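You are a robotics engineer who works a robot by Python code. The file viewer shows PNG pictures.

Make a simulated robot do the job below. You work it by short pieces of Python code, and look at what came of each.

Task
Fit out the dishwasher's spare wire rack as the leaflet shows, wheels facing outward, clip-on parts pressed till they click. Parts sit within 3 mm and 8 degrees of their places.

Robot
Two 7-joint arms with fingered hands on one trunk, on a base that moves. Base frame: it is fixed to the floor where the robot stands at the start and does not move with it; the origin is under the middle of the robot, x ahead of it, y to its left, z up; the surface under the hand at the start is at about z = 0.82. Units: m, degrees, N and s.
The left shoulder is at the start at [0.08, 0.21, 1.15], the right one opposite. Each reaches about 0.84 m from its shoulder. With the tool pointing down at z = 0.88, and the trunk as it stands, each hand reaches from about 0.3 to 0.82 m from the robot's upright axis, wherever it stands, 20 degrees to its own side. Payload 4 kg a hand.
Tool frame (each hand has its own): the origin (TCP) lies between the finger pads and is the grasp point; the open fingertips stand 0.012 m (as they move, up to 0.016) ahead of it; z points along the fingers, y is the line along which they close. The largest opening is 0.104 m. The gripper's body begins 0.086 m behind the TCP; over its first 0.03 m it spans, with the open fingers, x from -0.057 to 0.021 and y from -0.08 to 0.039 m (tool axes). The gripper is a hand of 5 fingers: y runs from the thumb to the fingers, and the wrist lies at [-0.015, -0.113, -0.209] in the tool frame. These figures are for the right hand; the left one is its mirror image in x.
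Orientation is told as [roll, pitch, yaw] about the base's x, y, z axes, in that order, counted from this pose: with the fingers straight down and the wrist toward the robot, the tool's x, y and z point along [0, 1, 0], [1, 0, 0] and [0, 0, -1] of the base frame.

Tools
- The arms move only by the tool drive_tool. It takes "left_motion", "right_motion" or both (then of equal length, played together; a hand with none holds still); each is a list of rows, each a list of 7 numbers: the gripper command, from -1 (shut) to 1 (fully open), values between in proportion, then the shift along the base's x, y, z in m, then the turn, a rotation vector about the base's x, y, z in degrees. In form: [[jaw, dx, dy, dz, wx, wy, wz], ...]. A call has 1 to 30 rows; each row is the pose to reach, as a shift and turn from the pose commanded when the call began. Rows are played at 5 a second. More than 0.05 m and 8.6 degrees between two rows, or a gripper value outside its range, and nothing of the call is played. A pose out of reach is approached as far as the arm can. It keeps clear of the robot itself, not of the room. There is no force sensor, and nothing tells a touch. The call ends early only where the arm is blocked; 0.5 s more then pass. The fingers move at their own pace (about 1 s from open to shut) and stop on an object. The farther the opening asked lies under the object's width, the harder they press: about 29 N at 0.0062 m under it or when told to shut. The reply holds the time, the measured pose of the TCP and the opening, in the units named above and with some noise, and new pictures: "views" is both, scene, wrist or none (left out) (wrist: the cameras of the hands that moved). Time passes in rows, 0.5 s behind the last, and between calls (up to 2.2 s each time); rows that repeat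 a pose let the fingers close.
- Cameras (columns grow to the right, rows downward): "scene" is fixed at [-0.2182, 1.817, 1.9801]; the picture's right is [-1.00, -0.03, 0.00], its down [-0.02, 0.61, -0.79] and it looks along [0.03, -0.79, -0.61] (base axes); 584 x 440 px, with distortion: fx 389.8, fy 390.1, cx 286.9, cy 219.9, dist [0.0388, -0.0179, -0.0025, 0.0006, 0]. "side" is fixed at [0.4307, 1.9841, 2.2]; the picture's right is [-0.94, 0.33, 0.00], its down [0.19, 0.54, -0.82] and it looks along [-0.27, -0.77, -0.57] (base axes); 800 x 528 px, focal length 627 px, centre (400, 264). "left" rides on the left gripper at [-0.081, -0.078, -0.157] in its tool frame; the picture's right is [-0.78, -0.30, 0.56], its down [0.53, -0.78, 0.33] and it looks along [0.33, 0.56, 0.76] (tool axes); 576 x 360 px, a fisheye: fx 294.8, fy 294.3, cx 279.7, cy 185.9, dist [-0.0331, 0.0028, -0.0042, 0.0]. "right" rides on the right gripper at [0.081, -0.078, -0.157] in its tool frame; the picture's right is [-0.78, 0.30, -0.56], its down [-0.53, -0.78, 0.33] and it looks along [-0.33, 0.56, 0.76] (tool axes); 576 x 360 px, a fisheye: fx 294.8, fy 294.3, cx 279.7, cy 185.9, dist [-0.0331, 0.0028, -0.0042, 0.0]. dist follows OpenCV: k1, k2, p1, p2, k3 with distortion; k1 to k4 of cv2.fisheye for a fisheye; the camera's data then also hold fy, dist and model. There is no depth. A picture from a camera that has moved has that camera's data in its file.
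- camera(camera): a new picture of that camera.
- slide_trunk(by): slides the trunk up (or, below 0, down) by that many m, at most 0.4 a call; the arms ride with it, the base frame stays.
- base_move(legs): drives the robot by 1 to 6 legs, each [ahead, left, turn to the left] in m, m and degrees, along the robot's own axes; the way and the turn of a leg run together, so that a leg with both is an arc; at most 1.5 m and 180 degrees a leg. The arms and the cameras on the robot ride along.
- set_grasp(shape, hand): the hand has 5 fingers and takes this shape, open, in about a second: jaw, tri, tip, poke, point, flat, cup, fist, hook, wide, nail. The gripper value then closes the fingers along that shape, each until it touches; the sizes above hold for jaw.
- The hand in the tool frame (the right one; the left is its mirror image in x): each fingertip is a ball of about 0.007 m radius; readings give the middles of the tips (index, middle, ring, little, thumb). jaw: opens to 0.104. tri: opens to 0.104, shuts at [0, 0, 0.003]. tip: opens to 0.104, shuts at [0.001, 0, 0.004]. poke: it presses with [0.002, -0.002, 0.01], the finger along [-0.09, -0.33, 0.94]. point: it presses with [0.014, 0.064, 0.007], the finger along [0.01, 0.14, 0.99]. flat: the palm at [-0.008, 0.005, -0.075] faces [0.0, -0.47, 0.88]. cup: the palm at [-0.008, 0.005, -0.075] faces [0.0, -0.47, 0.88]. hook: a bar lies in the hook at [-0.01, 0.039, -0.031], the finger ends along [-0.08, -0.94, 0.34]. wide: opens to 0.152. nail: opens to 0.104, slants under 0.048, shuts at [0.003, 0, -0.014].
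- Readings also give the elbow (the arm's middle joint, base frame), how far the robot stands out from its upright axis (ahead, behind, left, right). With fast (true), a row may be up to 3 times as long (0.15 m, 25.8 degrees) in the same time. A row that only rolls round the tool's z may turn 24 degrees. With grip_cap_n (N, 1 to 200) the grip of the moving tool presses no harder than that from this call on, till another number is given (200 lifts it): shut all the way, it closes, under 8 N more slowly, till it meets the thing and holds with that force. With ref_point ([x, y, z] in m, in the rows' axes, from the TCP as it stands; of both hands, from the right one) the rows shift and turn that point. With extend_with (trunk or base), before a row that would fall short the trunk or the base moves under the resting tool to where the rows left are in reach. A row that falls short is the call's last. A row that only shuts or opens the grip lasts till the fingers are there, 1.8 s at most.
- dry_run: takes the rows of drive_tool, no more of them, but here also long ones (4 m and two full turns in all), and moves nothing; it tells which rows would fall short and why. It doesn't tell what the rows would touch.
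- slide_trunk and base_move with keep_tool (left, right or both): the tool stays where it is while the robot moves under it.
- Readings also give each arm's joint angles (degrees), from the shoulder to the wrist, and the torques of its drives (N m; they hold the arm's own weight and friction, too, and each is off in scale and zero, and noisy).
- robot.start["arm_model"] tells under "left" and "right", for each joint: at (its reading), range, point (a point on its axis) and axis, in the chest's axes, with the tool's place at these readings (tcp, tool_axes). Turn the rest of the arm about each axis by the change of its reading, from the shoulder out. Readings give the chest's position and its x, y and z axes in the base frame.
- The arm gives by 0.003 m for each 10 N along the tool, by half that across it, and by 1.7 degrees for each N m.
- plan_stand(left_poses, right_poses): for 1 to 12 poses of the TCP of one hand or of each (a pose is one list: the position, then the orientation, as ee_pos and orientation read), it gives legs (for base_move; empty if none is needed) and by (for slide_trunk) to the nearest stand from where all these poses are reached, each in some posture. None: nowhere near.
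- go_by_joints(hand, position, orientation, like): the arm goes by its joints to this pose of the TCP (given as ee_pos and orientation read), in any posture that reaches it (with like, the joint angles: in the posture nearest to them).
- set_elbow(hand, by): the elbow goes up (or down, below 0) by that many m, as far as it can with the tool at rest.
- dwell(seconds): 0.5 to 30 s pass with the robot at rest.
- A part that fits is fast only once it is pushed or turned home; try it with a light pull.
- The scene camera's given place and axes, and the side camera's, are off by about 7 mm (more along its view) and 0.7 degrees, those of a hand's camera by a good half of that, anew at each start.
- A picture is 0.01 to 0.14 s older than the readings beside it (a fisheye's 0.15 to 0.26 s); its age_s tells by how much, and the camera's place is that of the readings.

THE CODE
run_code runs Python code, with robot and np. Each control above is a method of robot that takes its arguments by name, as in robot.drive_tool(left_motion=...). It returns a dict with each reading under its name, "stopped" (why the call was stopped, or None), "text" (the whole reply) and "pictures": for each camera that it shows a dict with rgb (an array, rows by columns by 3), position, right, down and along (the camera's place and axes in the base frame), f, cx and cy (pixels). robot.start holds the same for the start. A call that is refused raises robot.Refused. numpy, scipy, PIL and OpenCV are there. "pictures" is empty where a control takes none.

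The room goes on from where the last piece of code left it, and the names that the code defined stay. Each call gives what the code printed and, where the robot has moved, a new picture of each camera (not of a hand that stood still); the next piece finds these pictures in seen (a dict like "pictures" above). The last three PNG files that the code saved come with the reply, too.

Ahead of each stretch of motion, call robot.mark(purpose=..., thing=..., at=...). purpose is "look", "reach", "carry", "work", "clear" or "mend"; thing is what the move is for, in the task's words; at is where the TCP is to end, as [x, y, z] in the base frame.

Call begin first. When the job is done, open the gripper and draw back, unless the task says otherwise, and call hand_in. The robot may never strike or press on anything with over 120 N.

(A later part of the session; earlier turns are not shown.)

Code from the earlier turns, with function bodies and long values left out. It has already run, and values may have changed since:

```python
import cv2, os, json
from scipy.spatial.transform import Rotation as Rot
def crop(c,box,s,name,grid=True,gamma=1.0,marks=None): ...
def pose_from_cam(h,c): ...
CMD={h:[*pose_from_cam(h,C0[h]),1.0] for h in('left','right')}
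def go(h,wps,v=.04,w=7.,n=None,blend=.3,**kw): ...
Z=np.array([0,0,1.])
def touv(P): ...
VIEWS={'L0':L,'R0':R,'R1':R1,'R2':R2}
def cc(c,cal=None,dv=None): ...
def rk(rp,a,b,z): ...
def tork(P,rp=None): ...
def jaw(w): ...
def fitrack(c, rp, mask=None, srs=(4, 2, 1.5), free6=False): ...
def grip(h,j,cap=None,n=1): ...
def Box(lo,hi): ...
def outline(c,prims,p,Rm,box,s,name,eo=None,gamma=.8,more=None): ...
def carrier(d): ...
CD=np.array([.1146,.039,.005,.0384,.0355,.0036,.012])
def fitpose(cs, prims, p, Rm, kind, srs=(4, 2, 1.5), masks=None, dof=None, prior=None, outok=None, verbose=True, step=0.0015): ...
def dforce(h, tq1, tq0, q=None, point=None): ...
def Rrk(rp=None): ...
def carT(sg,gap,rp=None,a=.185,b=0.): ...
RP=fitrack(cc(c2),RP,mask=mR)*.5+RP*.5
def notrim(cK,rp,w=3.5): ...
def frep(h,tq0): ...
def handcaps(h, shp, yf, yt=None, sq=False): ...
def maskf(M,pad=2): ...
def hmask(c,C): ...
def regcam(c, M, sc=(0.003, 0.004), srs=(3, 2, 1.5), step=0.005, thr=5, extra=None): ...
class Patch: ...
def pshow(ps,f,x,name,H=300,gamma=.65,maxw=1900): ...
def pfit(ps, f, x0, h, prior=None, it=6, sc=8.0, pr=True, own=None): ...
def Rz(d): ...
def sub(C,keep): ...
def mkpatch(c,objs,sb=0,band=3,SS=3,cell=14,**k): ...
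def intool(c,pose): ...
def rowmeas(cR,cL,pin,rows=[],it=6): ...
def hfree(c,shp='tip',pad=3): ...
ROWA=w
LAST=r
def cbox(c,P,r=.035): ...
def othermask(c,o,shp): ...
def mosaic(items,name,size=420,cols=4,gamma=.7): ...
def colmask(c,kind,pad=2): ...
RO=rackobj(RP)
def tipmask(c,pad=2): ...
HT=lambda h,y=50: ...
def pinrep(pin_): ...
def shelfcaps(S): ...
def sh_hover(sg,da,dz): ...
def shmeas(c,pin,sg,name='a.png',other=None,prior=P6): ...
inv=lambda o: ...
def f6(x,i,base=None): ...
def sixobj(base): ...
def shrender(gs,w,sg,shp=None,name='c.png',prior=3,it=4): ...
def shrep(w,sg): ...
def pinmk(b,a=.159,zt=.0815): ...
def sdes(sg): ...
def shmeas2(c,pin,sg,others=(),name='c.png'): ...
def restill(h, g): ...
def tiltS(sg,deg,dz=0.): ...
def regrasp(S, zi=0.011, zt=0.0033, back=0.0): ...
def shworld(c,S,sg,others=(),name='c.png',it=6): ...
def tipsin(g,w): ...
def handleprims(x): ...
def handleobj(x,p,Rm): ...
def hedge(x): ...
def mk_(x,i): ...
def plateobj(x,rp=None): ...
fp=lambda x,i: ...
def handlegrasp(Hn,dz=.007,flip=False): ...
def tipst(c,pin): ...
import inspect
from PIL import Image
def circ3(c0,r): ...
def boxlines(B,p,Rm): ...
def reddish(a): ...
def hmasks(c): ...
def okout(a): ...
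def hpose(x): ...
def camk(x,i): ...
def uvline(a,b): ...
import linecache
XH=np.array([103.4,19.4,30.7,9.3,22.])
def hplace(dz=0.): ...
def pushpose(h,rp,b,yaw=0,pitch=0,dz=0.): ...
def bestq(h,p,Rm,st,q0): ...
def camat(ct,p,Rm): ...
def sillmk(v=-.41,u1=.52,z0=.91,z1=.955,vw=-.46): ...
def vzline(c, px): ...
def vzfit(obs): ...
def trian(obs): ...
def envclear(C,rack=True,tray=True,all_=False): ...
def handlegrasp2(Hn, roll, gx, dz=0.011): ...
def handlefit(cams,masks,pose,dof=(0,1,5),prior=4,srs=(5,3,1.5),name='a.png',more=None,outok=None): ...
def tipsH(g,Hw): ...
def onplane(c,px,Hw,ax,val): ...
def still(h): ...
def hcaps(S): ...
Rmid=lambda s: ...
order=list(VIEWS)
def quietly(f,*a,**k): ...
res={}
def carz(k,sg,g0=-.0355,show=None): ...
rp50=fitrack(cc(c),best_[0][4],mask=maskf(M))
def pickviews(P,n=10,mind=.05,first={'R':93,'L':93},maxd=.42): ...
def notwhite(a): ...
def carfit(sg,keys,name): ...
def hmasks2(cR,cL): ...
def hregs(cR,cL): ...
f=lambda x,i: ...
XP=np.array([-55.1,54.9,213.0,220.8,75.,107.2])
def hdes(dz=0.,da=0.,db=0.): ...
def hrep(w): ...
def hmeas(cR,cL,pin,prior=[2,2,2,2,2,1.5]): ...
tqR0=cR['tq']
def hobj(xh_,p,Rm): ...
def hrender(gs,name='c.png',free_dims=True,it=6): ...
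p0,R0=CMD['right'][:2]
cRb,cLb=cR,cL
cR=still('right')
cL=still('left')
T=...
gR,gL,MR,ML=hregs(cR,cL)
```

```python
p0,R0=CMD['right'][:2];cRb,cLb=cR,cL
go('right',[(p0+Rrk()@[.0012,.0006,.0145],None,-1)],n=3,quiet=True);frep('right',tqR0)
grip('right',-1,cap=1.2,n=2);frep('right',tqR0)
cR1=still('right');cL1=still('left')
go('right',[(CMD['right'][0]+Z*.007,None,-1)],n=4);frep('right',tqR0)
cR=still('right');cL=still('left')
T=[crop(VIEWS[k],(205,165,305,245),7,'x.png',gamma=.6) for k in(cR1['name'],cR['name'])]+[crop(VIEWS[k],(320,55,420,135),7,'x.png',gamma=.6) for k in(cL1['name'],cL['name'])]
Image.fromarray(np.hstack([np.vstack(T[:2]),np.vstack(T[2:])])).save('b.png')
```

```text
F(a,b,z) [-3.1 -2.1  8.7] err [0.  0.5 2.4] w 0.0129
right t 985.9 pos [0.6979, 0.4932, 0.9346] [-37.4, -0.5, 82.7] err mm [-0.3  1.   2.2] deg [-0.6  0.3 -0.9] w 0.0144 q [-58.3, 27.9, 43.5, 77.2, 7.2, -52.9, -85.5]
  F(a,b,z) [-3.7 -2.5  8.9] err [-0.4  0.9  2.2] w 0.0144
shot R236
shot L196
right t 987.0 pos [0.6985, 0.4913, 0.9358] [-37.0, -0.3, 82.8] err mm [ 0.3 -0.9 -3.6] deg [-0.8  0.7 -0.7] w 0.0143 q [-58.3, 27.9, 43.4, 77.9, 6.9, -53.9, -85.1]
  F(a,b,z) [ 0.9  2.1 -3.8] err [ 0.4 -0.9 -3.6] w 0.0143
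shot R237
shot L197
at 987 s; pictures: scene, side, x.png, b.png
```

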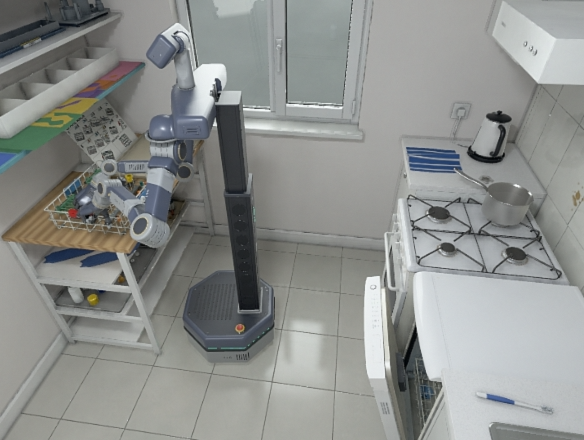

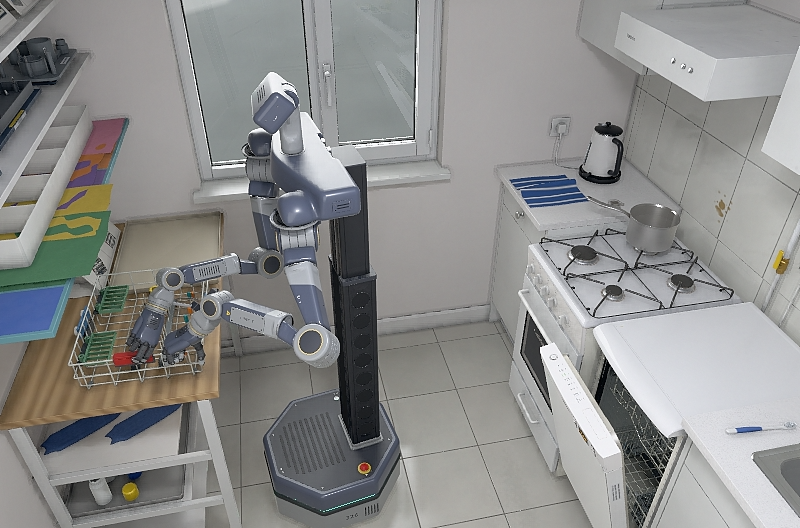

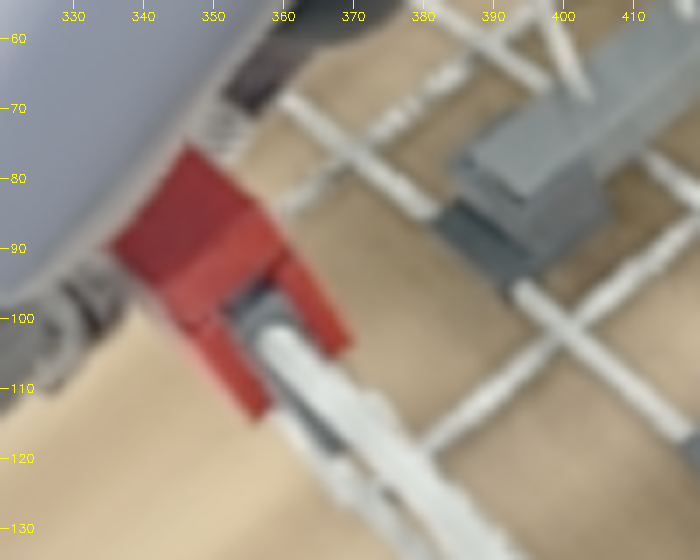

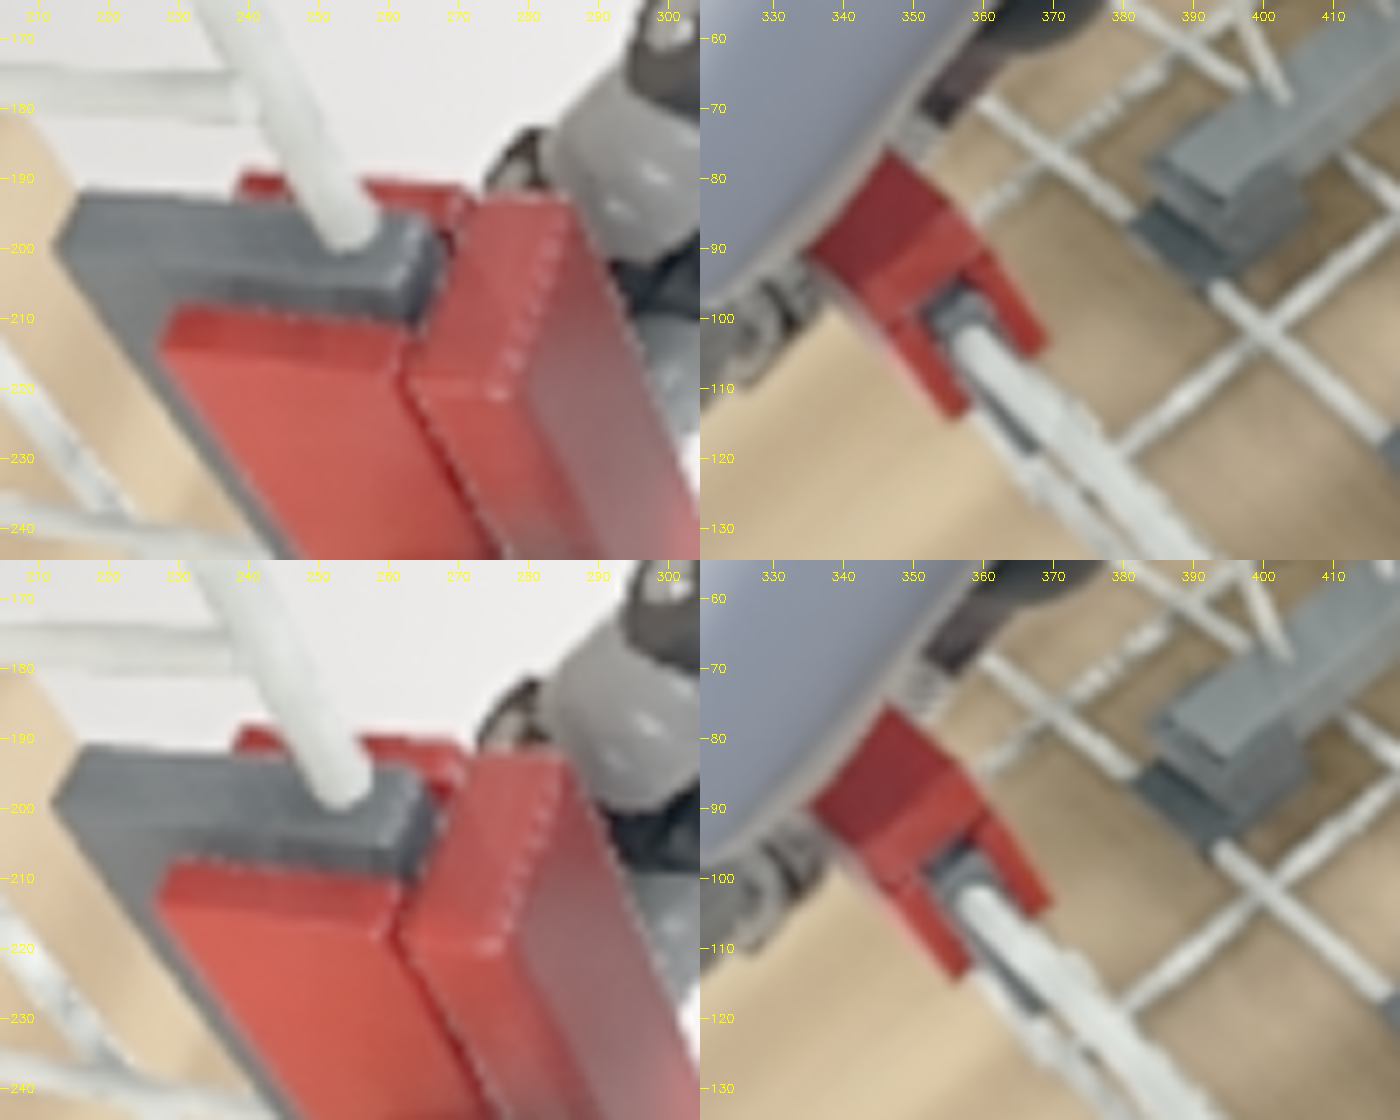

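```python
grip('right',jaw(.024),cap=1.2,n=1);frep('right',tqR0)
grip('right',-1,cap=1.2,n=3);frep('right',tqR0)
cR1=still('right');cL1=still('left');print(cR1['tips'][[0,1,4]]*1e3)
```

```text
right t 988.2 pos [0.6986, 0.4912, 0.9381] [-37.1, -0.5, 82.9] err mm [ 0.4 -1.  -1.3] deg [-0.6  0.6 -0.6] w 0.0223 q [-58.3, 28.0, 43.4, 78.0, 6.9, -53.9, -85.1]
  F(a,b,z) [-0.5 -0.3  1.4] err [ 0.5 -1.  -1.3] w 0.0223
right t 989.4 pos [0.6988, 0.4916, 0.9379] [-37.1, -0.3, 82.7] err mm [ 0.6 -0.6 -1.5] deg [-0.8  0.6 -0.8] w 0.0138 q [-58.3, 27.9, 43.4, 78.0, 6.9, -53.9, -85.1]
  F(a,b,z) [ 1.4  2.5 -0.3] err [ 0.7 -0.5 -1.5] w 0.0138
shot R238
shot L198
[[ 10.   14.    4.2]
 [ -8.2  15.2   4.5]
 [  0.6 -18.1   3. ]]
at 989 s; pictures: scene, side
```

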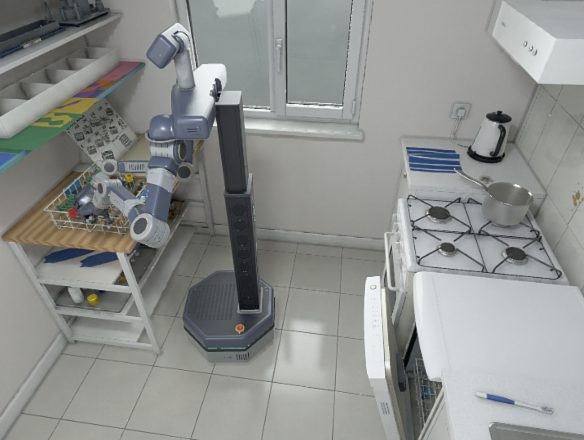

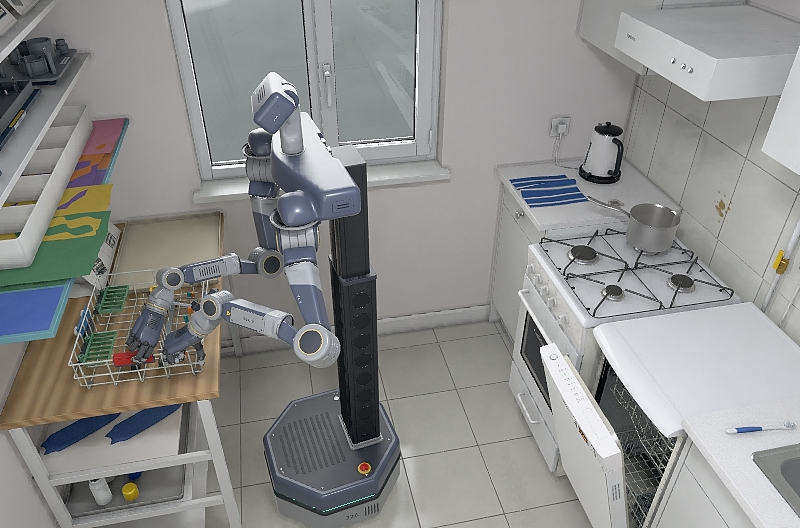

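```python
tq1=np.array(LAST['right_joint torques']);z1=LAST['right_ee_pos'][2];c0_=CMD['right'][0][2]
for k in range(3):
    go('right',[(CMD['right'][0]+Z*.002,None,-1)],n=1,quiet=True);F=frep('right',tq1)
    lag=(CMD['right'][0][2]-c0_-(LAST['right_ee_pos'][2]-z1))*1e3;print('rise',round((LAST['right_ee_pos'][2]-z1)*1e3,1),'lag',round(lag,1))
    if lag>1.7: break
cR=still('right');cL=still('left');print(cR['tips'][[0,1,4]]*1e3)
T=[crop(VIEWS[k],(195,165,305,245),7,'x.png',gamma=.6) for k in(cR1['name'],cR['name'])]+[crop(VIEWS[k],(320,55,420,135),7,'x.png',gamma=.6) for k in(cL1['name'],cL['name'])]
Image.fromarray(np.hstack([np.vstack(T[:2]),np.vstack(T[2:])])).save('x.png')
```

```text
F(a,b,z) [ 0.3 -0.1 -2.5] err [ 0.8 -0.5 -3. ] w 0.0137
rise 0.5 lag 1.5
  F(a,b,z) [-0.5 -0.7 -4. ] err [ 0.8  0.4 -4.2] w 0.0137
rise 1.3 lag 2.7
shot R239
shot L199
[[ 10.   14.    4.2]
 [ -8.2  15.2   4.5]
 [  0.6 -18.1   3. ]]
at 990 s; pictures: scene, side, x.png
```

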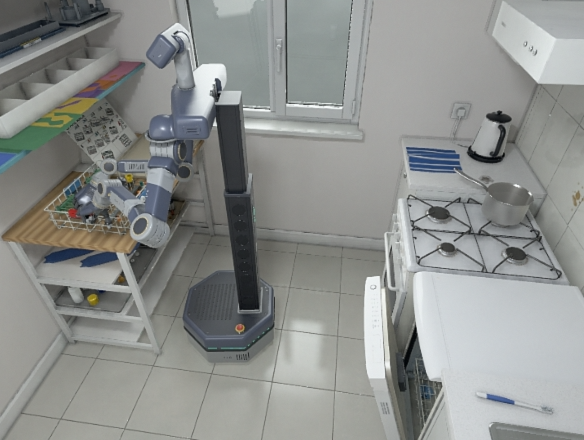

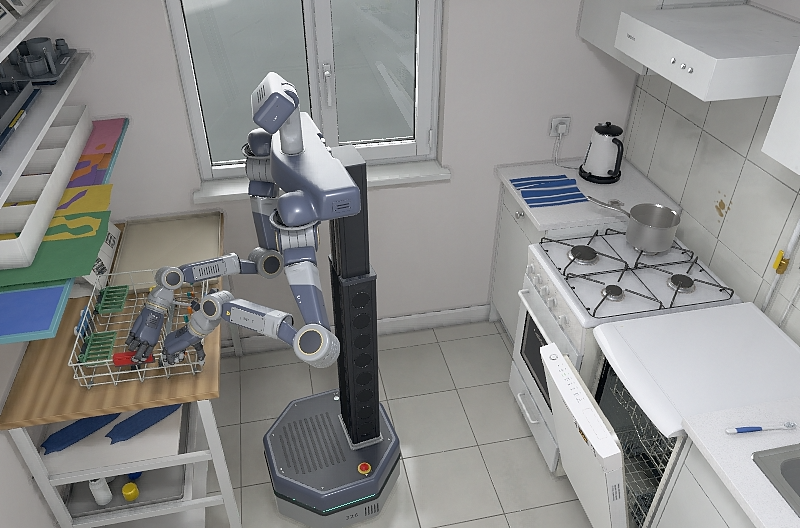

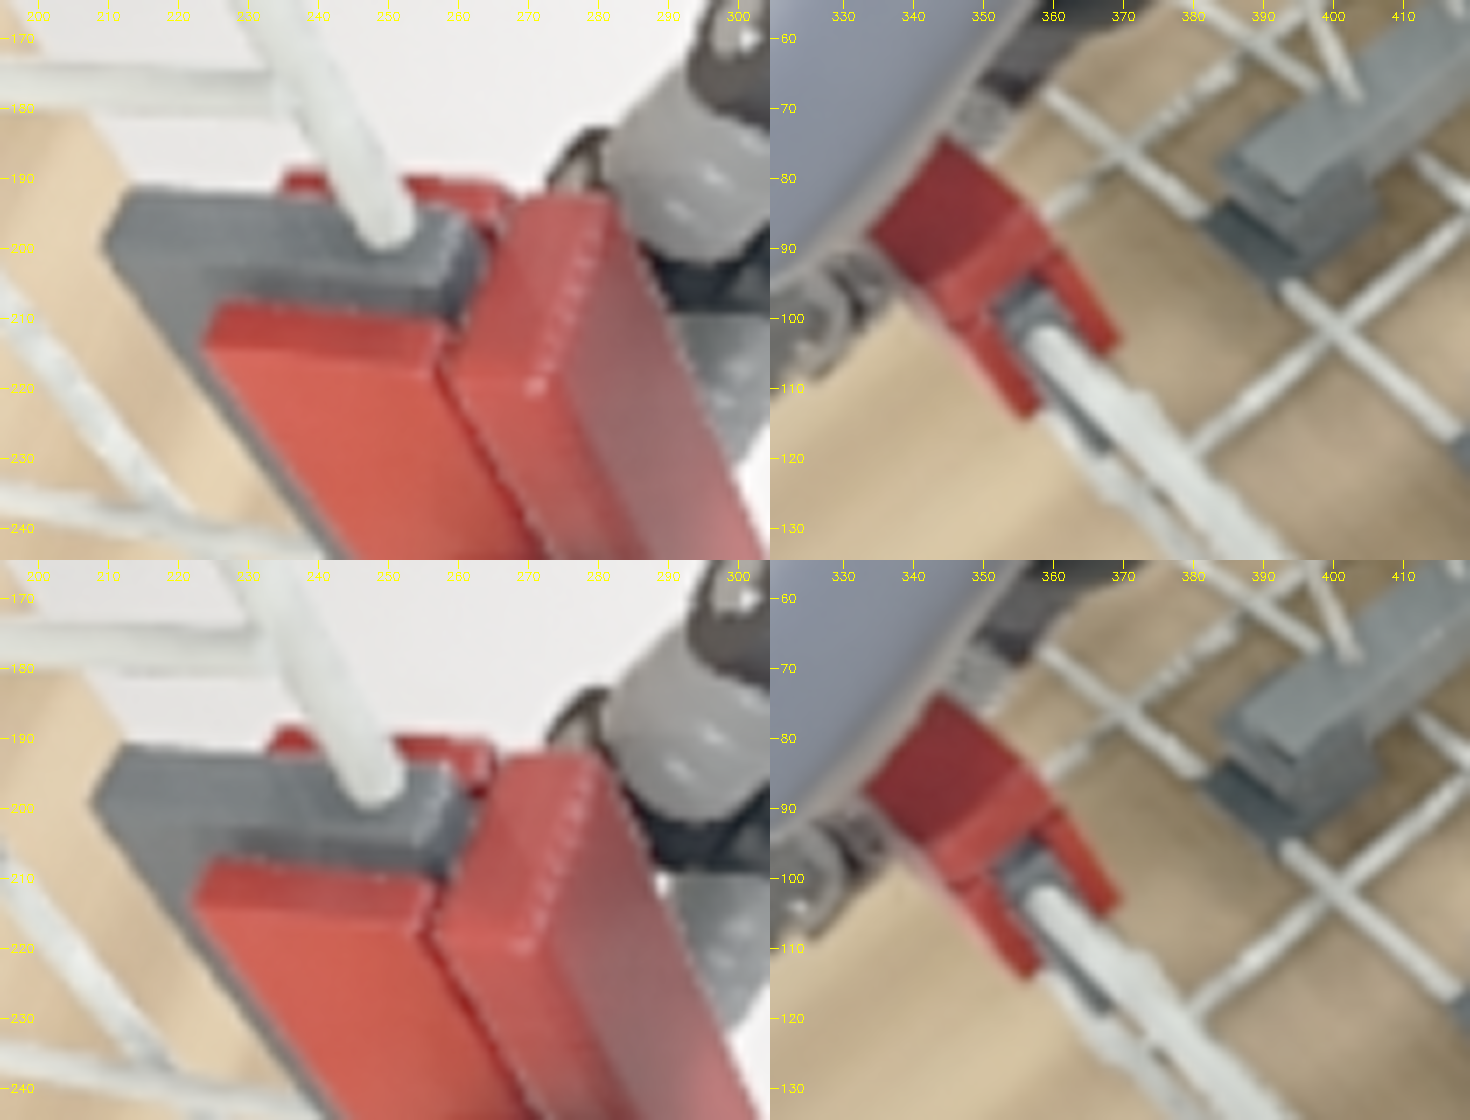

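```python
robot.mark(purpose='clear',thing='red handle',at=[float(x) for x in CMD['right'][0]+Z*.05])
grip('right',jaw(.034),cap=12,n=1);frep('right',tqR0)
for k in order:
    if 'pose' not in VIEWS[k] and k[0] in 'RL': VIEWS[k]['pose']=pose_from_cam(VIEWS[k]['hand'],VIEWS[k])
rpF=rp50.copy()
mosaic([(dict(cc(k),name=k),rk(rpF,-.186,0,.075),.075,None) for k in('L20','L21','L22','L23','L24','L25','L26','L29')],'a.png',size=480)
mosaic([(dict(cc(k),name=k),rk(rpF,.186,0,.075),.075,None) for k in('L53','L54','L55','L56','L57','L58','L59','L60')],'b.png',size=480)
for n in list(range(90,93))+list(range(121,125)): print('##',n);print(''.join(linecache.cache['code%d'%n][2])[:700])
```

```text
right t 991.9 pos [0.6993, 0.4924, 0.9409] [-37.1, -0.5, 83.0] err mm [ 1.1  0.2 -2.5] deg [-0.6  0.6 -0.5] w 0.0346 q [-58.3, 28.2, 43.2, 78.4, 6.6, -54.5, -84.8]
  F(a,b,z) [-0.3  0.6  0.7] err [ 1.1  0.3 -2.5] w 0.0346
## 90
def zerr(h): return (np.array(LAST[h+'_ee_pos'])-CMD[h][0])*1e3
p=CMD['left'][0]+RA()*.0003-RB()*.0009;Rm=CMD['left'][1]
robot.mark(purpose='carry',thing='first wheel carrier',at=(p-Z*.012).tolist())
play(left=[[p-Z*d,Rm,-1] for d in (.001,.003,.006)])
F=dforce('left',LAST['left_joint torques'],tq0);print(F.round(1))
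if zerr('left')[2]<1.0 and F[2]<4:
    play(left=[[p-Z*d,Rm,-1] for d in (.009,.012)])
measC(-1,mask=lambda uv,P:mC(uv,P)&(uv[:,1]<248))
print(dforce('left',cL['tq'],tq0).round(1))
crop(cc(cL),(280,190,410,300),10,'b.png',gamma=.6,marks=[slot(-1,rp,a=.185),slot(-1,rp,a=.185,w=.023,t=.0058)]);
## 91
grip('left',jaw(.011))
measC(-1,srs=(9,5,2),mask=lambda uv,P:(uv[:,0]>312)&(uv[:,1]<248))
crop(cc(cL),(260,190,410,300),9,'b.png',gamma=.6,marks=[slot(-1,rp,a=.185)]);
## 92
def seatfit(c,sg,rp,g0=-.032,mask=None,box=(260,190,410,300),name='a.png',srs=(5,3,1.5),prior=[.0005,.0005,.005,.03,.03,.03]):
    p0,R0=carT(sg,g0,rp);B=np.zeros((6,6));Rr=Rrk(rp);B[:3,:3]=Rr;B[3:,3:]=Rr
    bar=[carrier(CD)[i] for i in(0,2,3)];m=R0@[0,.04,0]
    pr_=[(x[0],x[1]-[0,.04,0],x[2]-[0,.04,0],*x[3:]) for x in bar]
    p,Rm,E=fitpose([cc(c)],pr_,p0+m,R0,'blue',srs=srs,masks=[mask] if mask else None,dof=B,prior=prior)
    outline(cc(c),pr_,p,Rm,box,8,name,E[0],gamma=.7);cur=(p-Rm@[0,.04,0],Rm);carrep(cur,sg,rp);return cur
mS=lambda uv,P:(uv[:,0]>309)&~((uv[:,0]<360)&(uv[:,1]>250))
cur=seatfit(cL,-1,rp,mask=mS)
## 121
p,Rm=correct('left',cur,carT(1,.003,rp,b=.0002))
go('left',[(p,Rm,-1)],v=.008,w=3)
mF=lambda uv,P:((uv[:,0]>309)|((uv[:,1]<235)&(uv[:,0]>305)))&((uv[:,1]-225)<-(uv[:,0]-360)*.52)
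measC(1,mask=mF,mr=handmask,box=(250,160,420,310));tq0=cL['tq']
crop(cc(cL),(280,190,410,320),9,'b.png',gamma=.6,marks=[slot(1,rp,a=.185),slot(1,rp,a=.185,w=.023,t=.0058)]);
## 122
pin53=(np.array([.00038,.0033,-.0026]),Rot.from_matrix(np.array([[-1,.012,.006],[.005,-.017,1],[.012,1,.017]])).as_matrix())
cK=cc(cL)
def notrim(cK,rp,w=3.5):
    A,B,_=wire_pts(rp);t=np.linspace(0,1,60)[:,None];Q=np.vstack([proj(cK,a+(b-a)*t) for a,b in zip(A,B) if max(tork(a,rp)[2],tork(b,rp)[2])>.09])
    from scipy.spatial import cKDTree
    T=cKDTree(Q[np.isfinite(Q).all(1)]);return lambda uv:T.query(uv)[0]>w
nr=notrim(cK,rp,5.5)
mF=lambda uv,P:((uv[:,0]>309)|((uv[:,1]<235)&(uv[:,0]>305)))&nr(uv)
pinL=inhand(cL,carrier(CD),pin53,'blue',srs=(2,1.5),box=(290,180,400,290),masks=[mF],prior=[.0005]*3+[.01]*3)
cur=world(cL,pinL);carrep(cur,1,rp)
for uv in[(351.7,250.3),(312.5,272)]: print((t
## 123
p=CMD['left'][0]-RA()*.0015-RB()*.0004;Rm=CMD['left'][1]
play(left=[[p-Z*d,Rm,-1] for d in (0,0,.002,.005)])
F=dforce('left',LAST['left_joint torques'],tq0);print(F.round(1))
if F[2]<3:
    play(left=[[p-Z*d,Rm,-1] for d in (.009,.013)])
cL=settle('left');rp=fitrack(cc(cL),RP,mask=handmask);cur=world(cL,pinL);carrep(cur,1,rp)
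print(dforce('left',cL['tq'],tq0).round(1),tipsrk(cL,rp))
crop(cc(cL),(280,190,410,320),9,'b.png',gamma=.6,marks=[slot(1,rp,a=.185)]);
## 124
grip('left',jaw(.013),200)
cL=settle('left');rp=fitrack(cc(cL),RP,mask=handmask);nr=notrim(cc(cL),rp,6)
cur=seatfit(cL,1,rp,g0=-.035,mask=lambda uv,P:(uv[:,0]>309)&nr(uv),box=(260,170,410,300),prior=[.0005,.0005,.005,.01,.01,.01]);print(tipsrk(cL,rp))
at 992 s; pictures: scene, right, side, a.png, b.png
```

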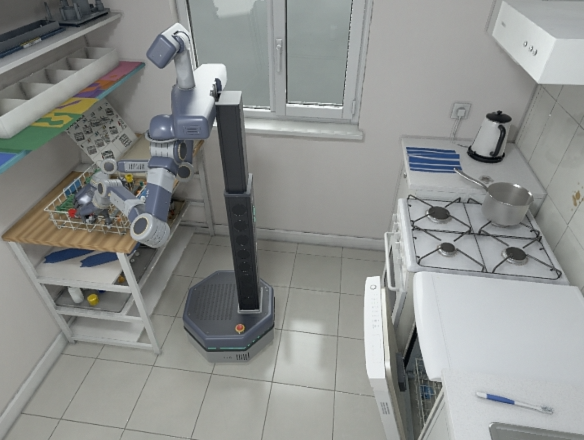

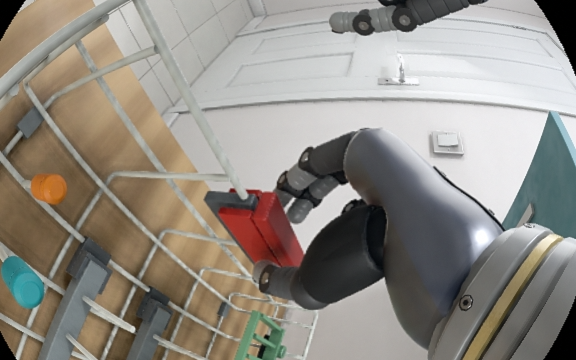

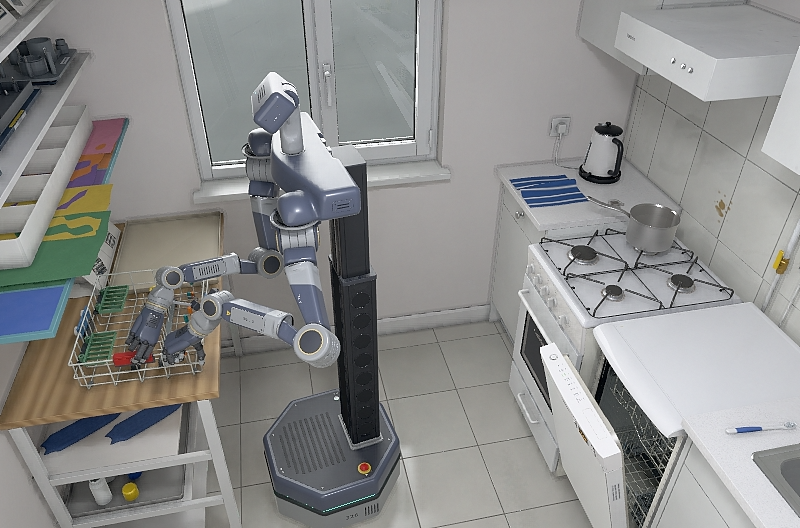

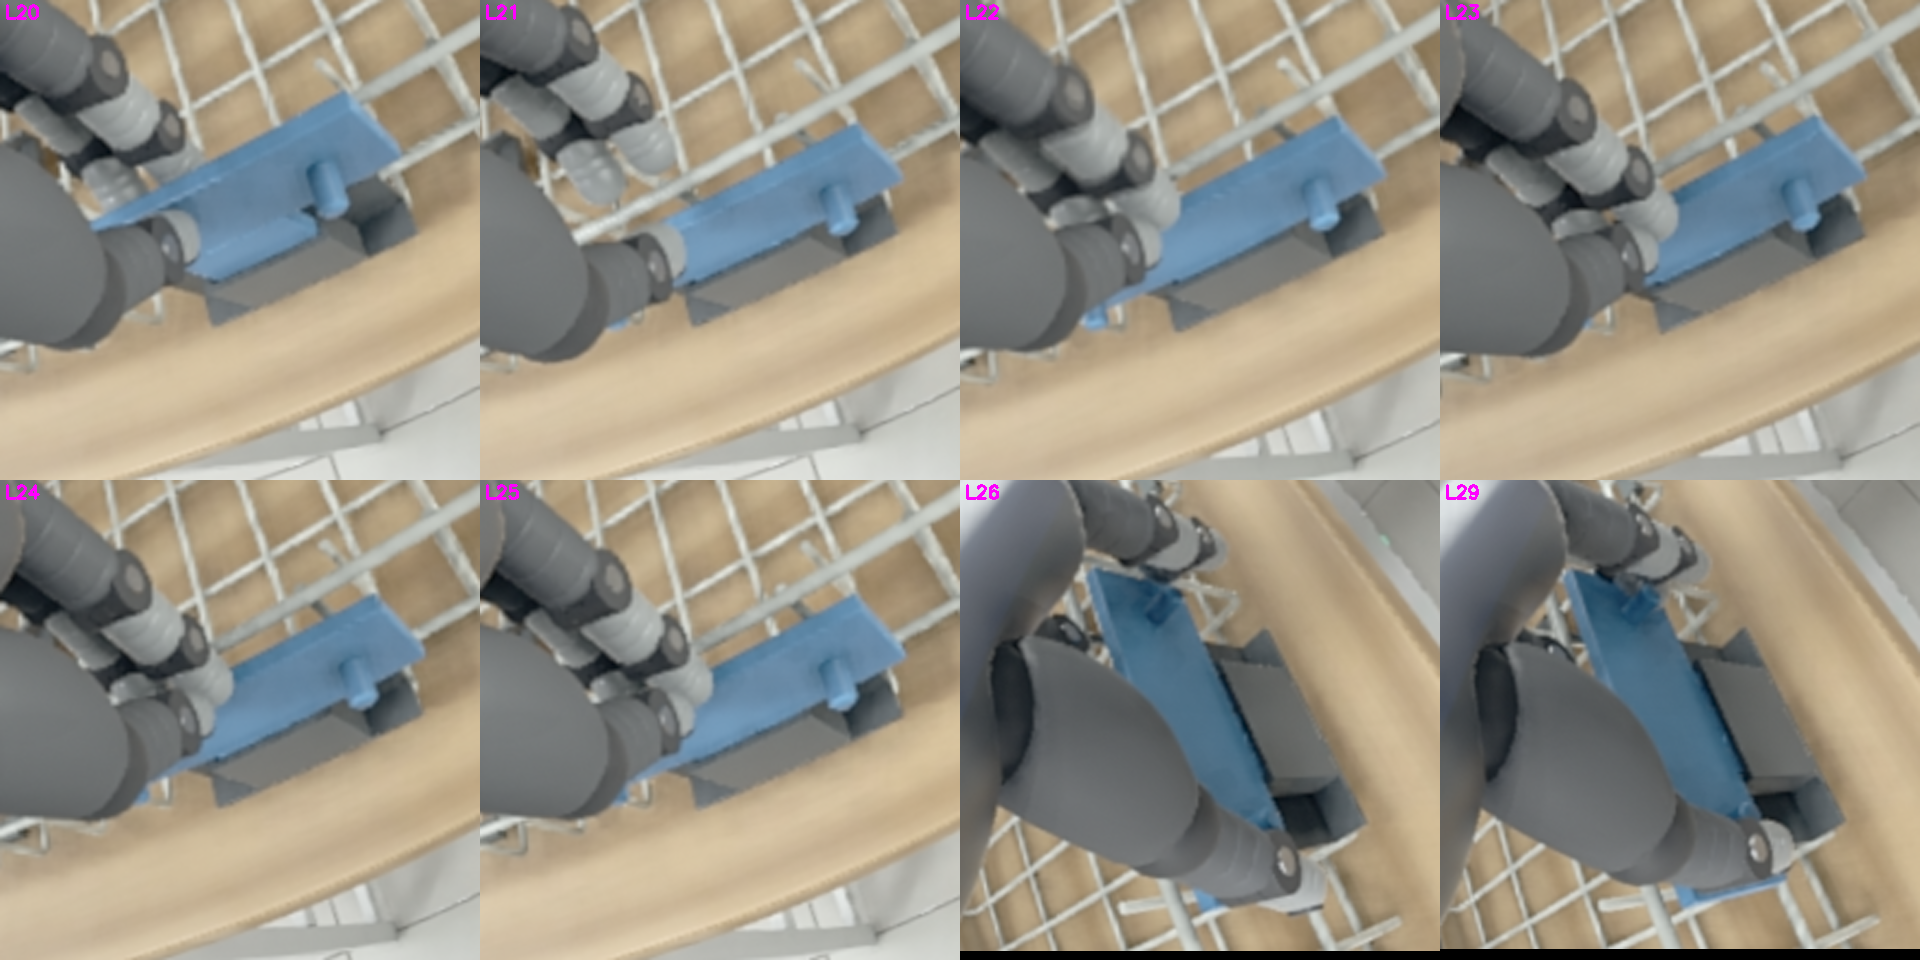

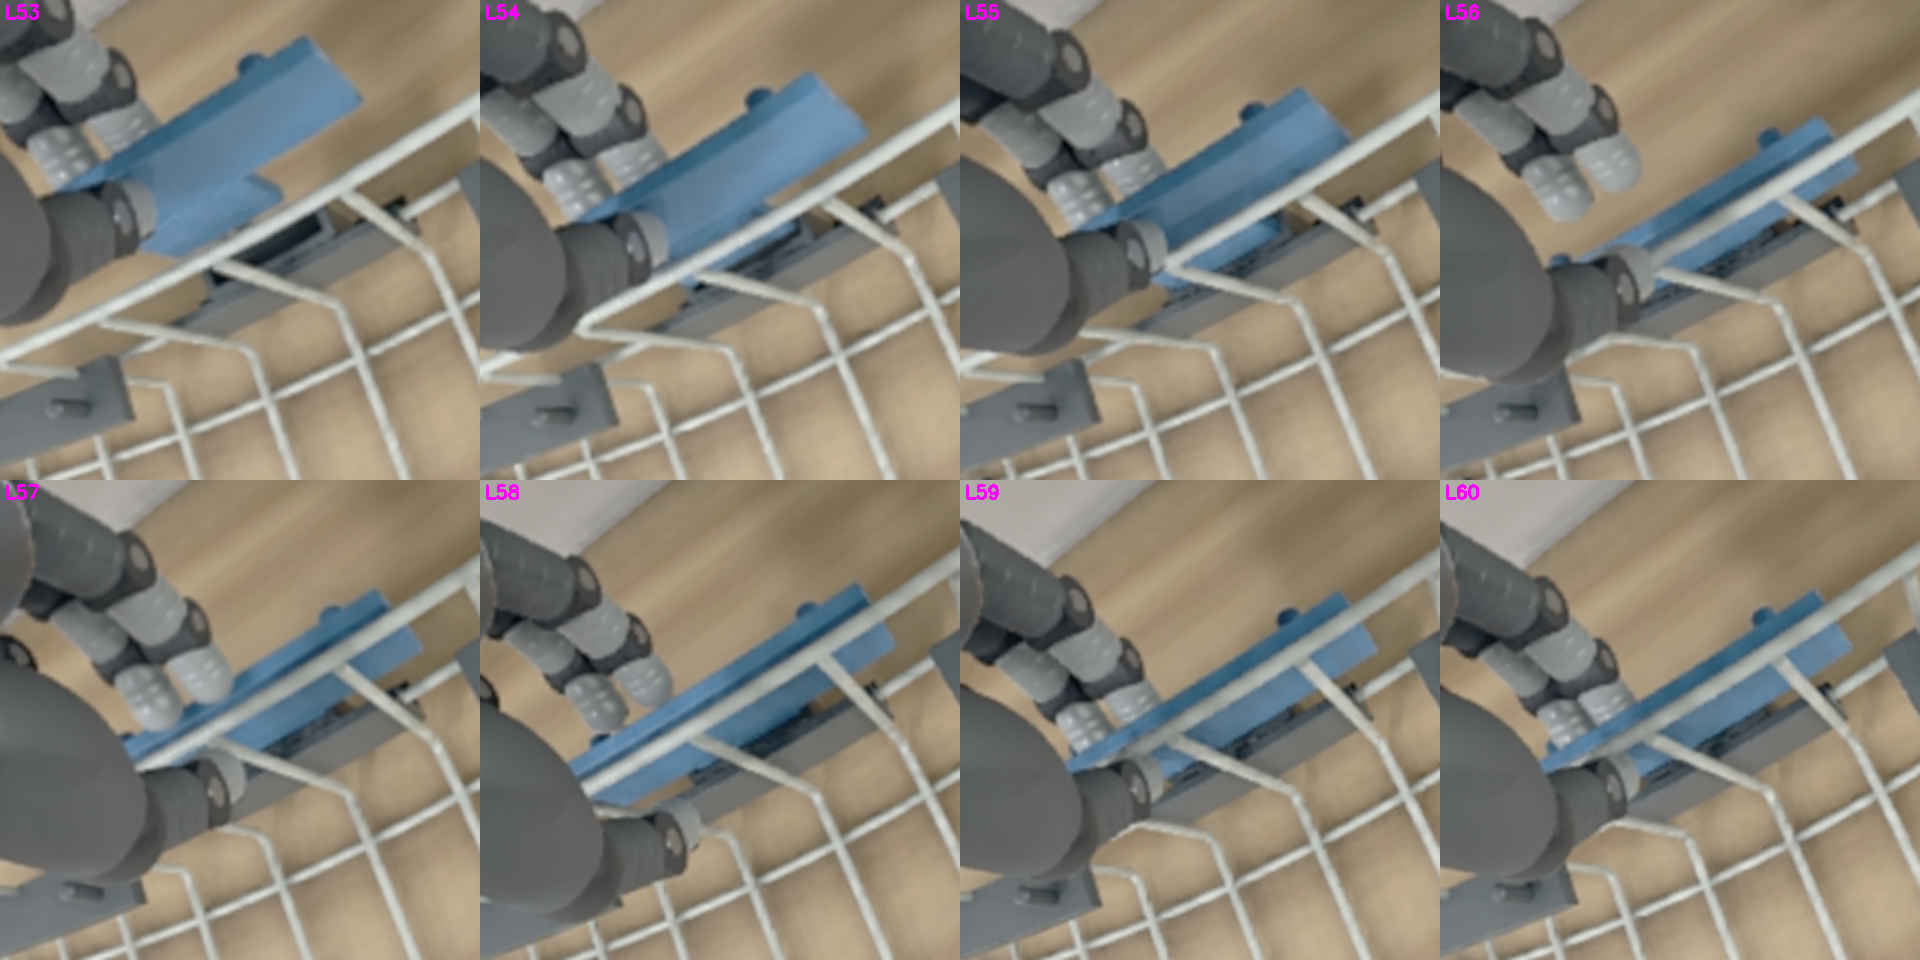

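```python
def carz2(k,sg,rp0):
    c=VIEWS[k]
    if 'tips' not in c: c['tips']=VIEWS[[x for x in order[:order.index(k)] if x[0]==k[0] and 'tips' in VIEWS[x]][-1]]['tips']
    t=c['tips']*1e3;M=hfree(c,'tri')[1]|hmask(c,handcaps('left','tri',abs(t[0][1]),abs(t[4][1])))
    RPsave=RP.copy()
    try:
        RP[:]=rp0;r2,_=quietly(fitrack,cc(c),RP,mask=maskf(M),srs=(6,3,2));RP[:2]=r2[:2];RP[3]=r2[3]
        g,s=quietly(regcam,c,M|colmask(c,'blue'))
        p0,R0=carT(sg,-.036,RP);B=np.zeros((6,6));Rr=Rrk();B[:3,:3]=Rr;B[3:,3:]=Rr
        m=R0@[0,.02,0];pr_=[(x[0],x[1]-[0,.02,0],x[2]-[0,.02,0],*x[3:]) for x in [carrier(CD)[i] for i in(0,2,3)]]
        nr_=notrim(g,RP,5.5);mk=maskf(M,2)
        p,Rm,Eo=fitpose([g],pr_,p0+m,R0,'blue',srs=(4,2,1.5),masks=[(lambda uv,P=None:mk(uv)&nr_(uv)) if sg>0 else mk],dof=B,prior=[.001,.0006,.003,.01,.04,.02],verbose=False,step=.0008,outok=lambda a:a[0]>a[2]*1.1 or sg<0)
        b,s_=cbox(g,p+Rr@[0,-.025,0],.05);t=outline(g,pr_,p,Rm,b,s_*.6,'x.png',Eo[0],gamma=.7)[:480,:480];t=np.ascontiguousarray(np.pad(t,((0,480-t.shape[0]),(0,480-t.shape[1]),(0,0))));cv2.putText(t,k,(5,470),0,.7,(255,0,255),2)
        print(k,len(Eo[0][0]),'rack',touv(RP[:3]).round(4)[:2],'bar mid',(tork(p)*1e3).round(2),'rot',(Rot.from_matrix(Rm@R0.T).as_rotvec(degrees=True)@Rr).round(1),'top right corner',(tork(p+Rm@[sg*.058*np.sign((Rm@[1,0,0])@Rr[:,1])*-sg,-.02,0])*1e3).round(1))
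    finally: RP[:]=RPsave
    return t
T=[carz2(k,-1,rp50) for k in('L21','L22','L23','L24','L25')]+[carz2(k,1,rp50) for k in('L56','L57','L58','L59','L60')]
Image.fromarray(np.vstack([np.hstack(T[:5]),np.hstack(T[5:])])).resize((2000,800)).save('x.png')
```

```text
L21 224 rack [0.6606 0.3473] bar mid [-190.82   -0.58   86.57] rot [ 0.5  0.3 -0.2] top right corner [-190.9  -58.8  106.1]
L22 211 rack [0.6602 0.346 ] bar mid [-191.58   -0.88   87.23] rot [ 0.6 -0.2 -0.1] top right corner [-191.7  -59.1  106.7]
L23 189 rack [0.6613 0.3458] bar mid [-191.87   -0.78   86.76] rot [ 0.8 -0.8  0.3] top right corner [-191.9  -59.1  105.9]
L24 191 rack [0.6615 0.3456] bar mid [-190.85   -0.46   85.22] rot [ 0.3 -0.2 -0.2] top right corner [-191.1  -58.6  104.9]
L25 193 rack [0.6613 0.3463] bar mid [-190.33   -0.33   84.25] rot [ 0.2  0.1 -0.2] top right corner [-190.5  -58.4  104. ]
L56 157 rack [0.6603 0.346 ] bar mid [188.48   0.4   79.04] rot [0.2 1.2 0.4] top right corner [189.3 -57.7  98.8]
L57 132 rack [0.66  0.345] bar mid [188.48   0.1   80.05] rot [-0.4  1.  -0.4] top right corner [188.4 -57.7 100.5]
L58 234 rack [0.6609 0.3456] bar mid [188.31   0.08  80.56] rot [-0.6  0.5 -0.4] top right corner [188.1 -57.7 101.2]
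L59 180 rack [0.6608 0.3466] bar mid [186.18  -0.01  80.82] rot [-0.4 -1.7 -0.1] top right corner [185.4 -57.9 101.3]
L60 179 rack [0.6619 0.3474] bar mid [185.91  -0.02  81.42] rot [-0.8 -2.1 -0.3] top right corner [184.9 -57.7 102.2]
at 992 s; pictures: x.png
```

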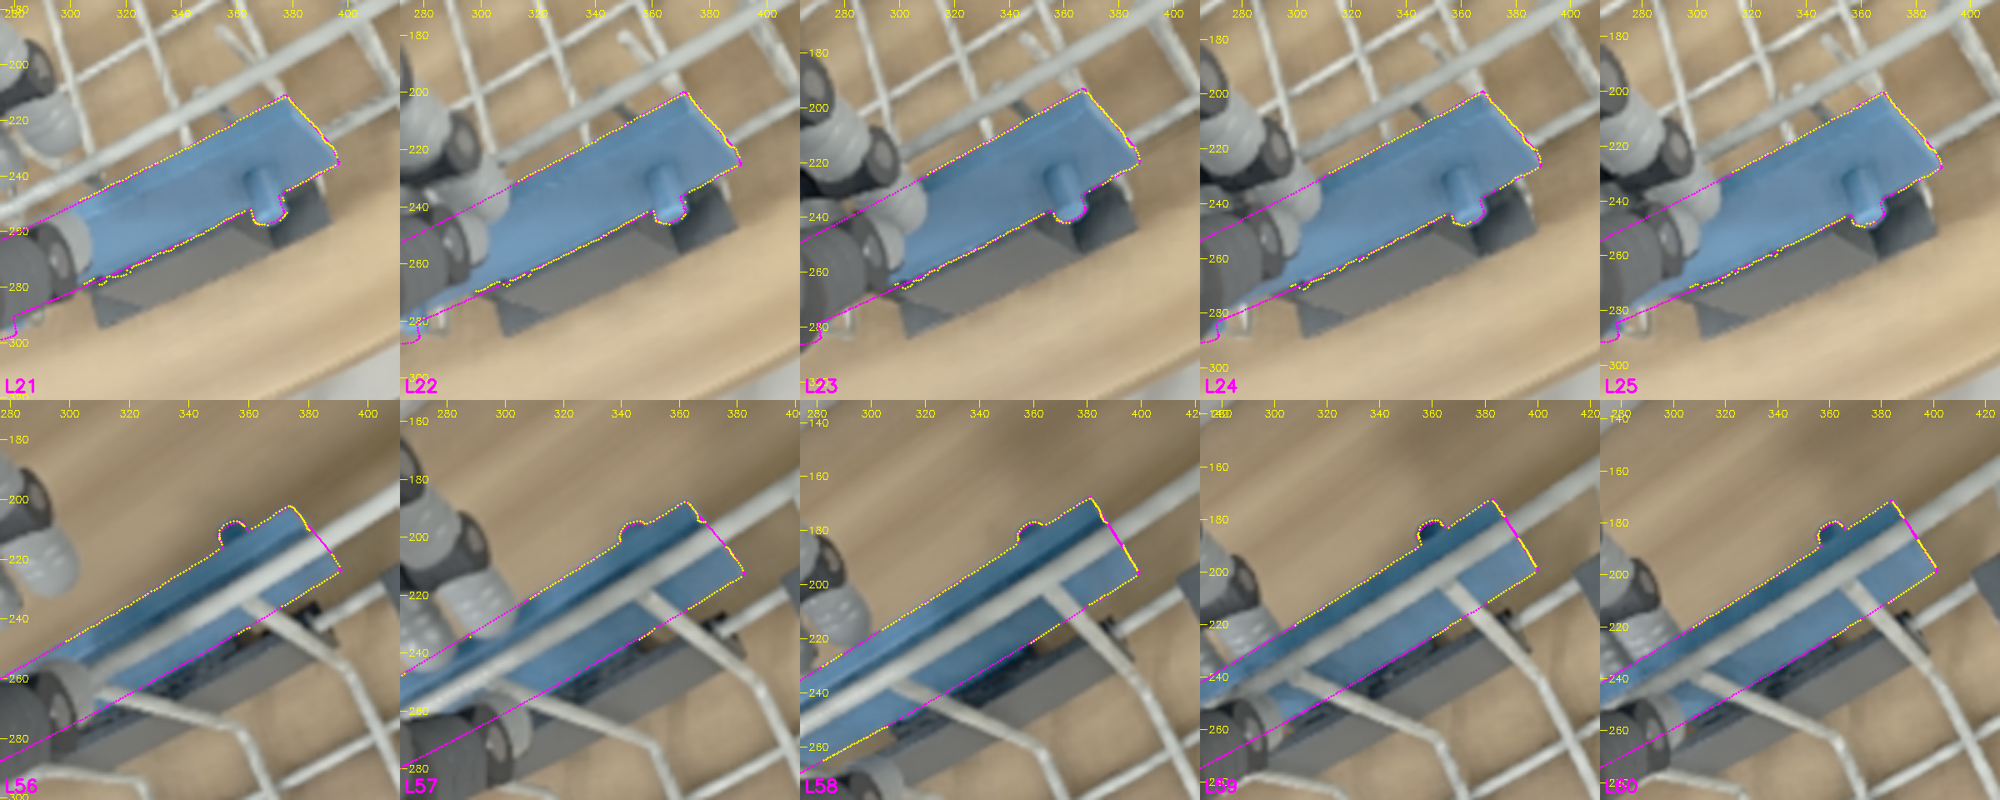

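```python
for k in('R110','R113'):
    kl=order[order.index(k)+1];c1,c2=VIEWS[k],VIEWS[kl]
    o,s=quietly(rowmeas,c1,c2,intool(c1,(ROWA[0]+Z*(.004 if k=='R110' else .002),ROWA[1])),rows=[]);res[k]=o;print(k,kl,s.strip().split('\n')[-1])
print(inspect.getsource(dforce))
for k in ['R%d'%i for i in range(105,117)]+['R%d'%i for i in range(123,129)]:
    v=VIEWS[k];print(k,'cmd z',round((v['cmd'][0][2]-RP[2])*1e3,1),'read z',round((v['read'][0][2]-RP[2])*1e3,1),'w',v['w'],'tq',v['tq'].round(2))
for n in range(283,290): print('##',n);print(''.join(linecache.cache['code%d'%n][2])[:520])
```

```text
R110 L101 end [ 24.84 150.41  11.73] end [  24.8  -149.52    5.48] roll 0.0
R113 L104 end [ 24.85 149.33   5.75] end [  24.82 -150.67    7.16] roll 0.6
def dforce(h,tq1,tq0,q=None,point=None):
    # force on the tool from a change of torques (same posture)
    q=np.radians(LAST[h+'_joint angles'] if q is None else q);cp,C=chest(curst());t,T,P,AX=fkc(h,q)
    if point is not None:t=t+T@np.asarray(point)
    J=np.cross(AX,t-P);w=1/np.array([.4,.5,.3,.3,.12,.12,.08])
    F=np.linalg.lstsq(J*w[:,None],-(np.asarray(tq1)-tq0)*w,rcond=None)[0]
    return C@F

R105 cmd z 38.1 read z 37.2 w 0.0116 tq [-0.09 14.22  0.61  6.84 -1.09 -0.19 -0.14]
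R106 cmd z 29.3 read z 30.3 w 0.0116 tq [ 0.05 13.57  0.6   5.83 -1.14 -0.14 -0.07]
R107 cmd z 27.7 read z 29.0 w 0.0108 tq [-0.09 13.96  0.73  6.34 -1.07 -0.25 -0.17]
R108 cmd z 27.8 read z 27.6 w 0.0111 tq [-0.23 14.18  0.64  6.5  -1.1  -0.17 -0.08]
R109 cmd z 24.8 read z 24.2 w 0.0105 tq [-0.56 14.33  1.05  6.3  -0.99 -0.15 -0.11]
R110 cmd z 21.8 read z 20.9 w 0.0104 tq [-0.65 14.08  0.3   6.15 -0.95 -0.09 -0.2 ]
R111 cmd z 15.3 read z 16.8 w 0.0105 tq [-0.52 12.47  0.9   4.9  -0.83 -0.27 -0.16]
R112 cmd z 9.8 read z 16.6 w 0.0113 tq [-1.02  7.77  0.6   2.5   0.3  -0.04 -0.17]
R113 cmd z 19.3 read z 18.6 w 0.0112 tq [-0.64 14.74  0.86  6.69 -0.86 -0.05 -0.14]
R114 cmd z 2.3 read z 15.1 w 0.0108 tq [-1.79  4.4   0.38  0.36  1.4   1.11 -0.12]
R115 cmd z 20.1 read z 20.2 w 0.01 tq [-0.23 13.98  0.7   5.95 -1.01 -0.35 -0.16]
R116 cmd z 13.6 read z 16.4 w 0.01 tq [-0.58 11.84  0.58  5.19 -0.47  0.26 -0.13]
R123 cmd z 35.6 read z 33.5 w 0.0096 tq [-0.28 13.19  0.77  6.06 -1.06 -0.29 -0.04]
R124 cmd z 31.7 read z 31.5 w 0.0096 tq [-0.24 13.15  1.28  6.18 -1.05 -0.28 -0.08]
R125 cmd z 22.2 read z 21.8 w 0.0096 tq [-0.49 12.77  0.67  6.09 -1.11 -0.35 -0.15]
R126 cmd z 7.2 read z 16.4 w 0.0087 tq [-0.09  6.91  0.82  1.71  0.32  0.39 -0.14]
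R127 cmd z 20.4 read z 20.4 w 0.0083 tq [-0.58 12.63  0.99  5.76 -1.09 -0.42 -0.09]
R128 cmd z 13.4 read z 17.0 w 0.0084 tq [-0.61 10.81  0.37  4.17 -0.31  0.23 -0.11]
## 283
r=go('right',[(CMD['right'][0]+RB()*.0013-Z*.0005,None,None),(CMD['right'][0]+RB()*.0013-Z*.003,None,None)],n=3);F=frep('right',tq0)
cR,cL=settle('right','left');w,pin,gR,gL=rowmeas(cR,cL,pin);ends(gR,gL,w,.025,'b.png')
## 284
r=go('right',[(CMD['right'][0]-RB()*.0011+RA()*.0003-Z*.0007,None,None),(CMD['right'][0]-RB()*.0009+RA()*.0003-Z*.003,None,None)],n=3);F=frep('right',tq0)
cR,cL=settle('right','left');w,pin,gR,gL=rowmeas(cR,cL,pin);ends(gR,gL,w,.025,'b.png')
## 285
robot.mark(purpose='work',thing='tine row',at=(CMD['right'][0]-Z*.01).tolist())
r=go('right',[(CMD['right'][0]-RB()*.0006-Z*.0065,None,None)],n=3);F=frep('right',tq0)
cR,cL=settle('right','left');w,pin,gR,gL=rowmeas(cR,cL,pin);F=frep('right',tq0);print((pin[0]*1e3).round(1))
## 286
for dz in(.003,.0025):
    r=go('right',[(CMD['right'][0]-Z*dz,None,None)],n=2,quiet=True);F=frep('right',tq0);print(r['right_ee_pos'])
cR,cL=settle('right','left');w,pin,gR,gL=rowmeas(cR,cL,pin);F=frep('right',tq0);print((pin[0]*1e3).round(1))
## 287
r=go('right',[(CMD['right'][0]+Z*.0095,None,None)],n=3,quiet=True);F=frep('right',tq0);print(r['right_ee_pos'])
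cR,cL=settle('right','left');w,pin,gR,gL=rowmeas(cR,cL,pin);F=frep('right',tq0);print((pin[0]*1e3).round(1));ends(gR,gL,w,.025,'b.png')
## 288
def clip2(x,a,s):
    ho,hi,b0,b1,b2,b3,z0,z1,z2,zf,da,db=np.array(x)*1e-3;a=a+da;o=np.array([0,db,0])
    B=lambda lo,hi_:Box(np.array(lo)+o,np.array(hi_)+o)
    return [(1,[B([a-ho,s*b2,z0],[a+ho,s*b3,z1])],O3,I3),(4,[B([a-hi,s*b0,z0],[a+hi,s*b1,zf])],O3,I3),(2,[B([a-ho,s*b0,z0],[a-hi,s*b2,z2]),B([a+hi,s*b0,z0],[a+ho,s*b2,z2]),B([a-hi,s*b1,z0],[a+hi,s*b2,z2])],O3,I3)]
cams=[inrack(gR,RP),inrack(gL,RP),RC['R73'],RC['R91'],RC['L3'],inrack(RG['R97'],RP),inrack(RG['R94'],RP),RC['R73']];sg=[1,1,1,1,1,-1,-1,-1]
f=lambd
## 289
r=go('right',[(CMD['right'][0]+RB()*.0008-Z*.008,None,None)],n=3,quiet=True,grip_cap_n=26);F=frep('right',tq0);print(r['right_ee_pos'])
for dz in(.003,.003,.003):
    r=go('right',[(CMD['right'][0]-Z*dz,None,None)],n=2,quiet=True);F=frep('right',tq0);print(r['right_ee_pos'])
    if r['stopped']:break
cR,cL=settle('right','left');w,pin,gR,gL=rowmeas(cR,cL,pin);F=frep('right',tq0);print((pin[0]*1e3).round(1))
at 992 s; pictures: a.png
```

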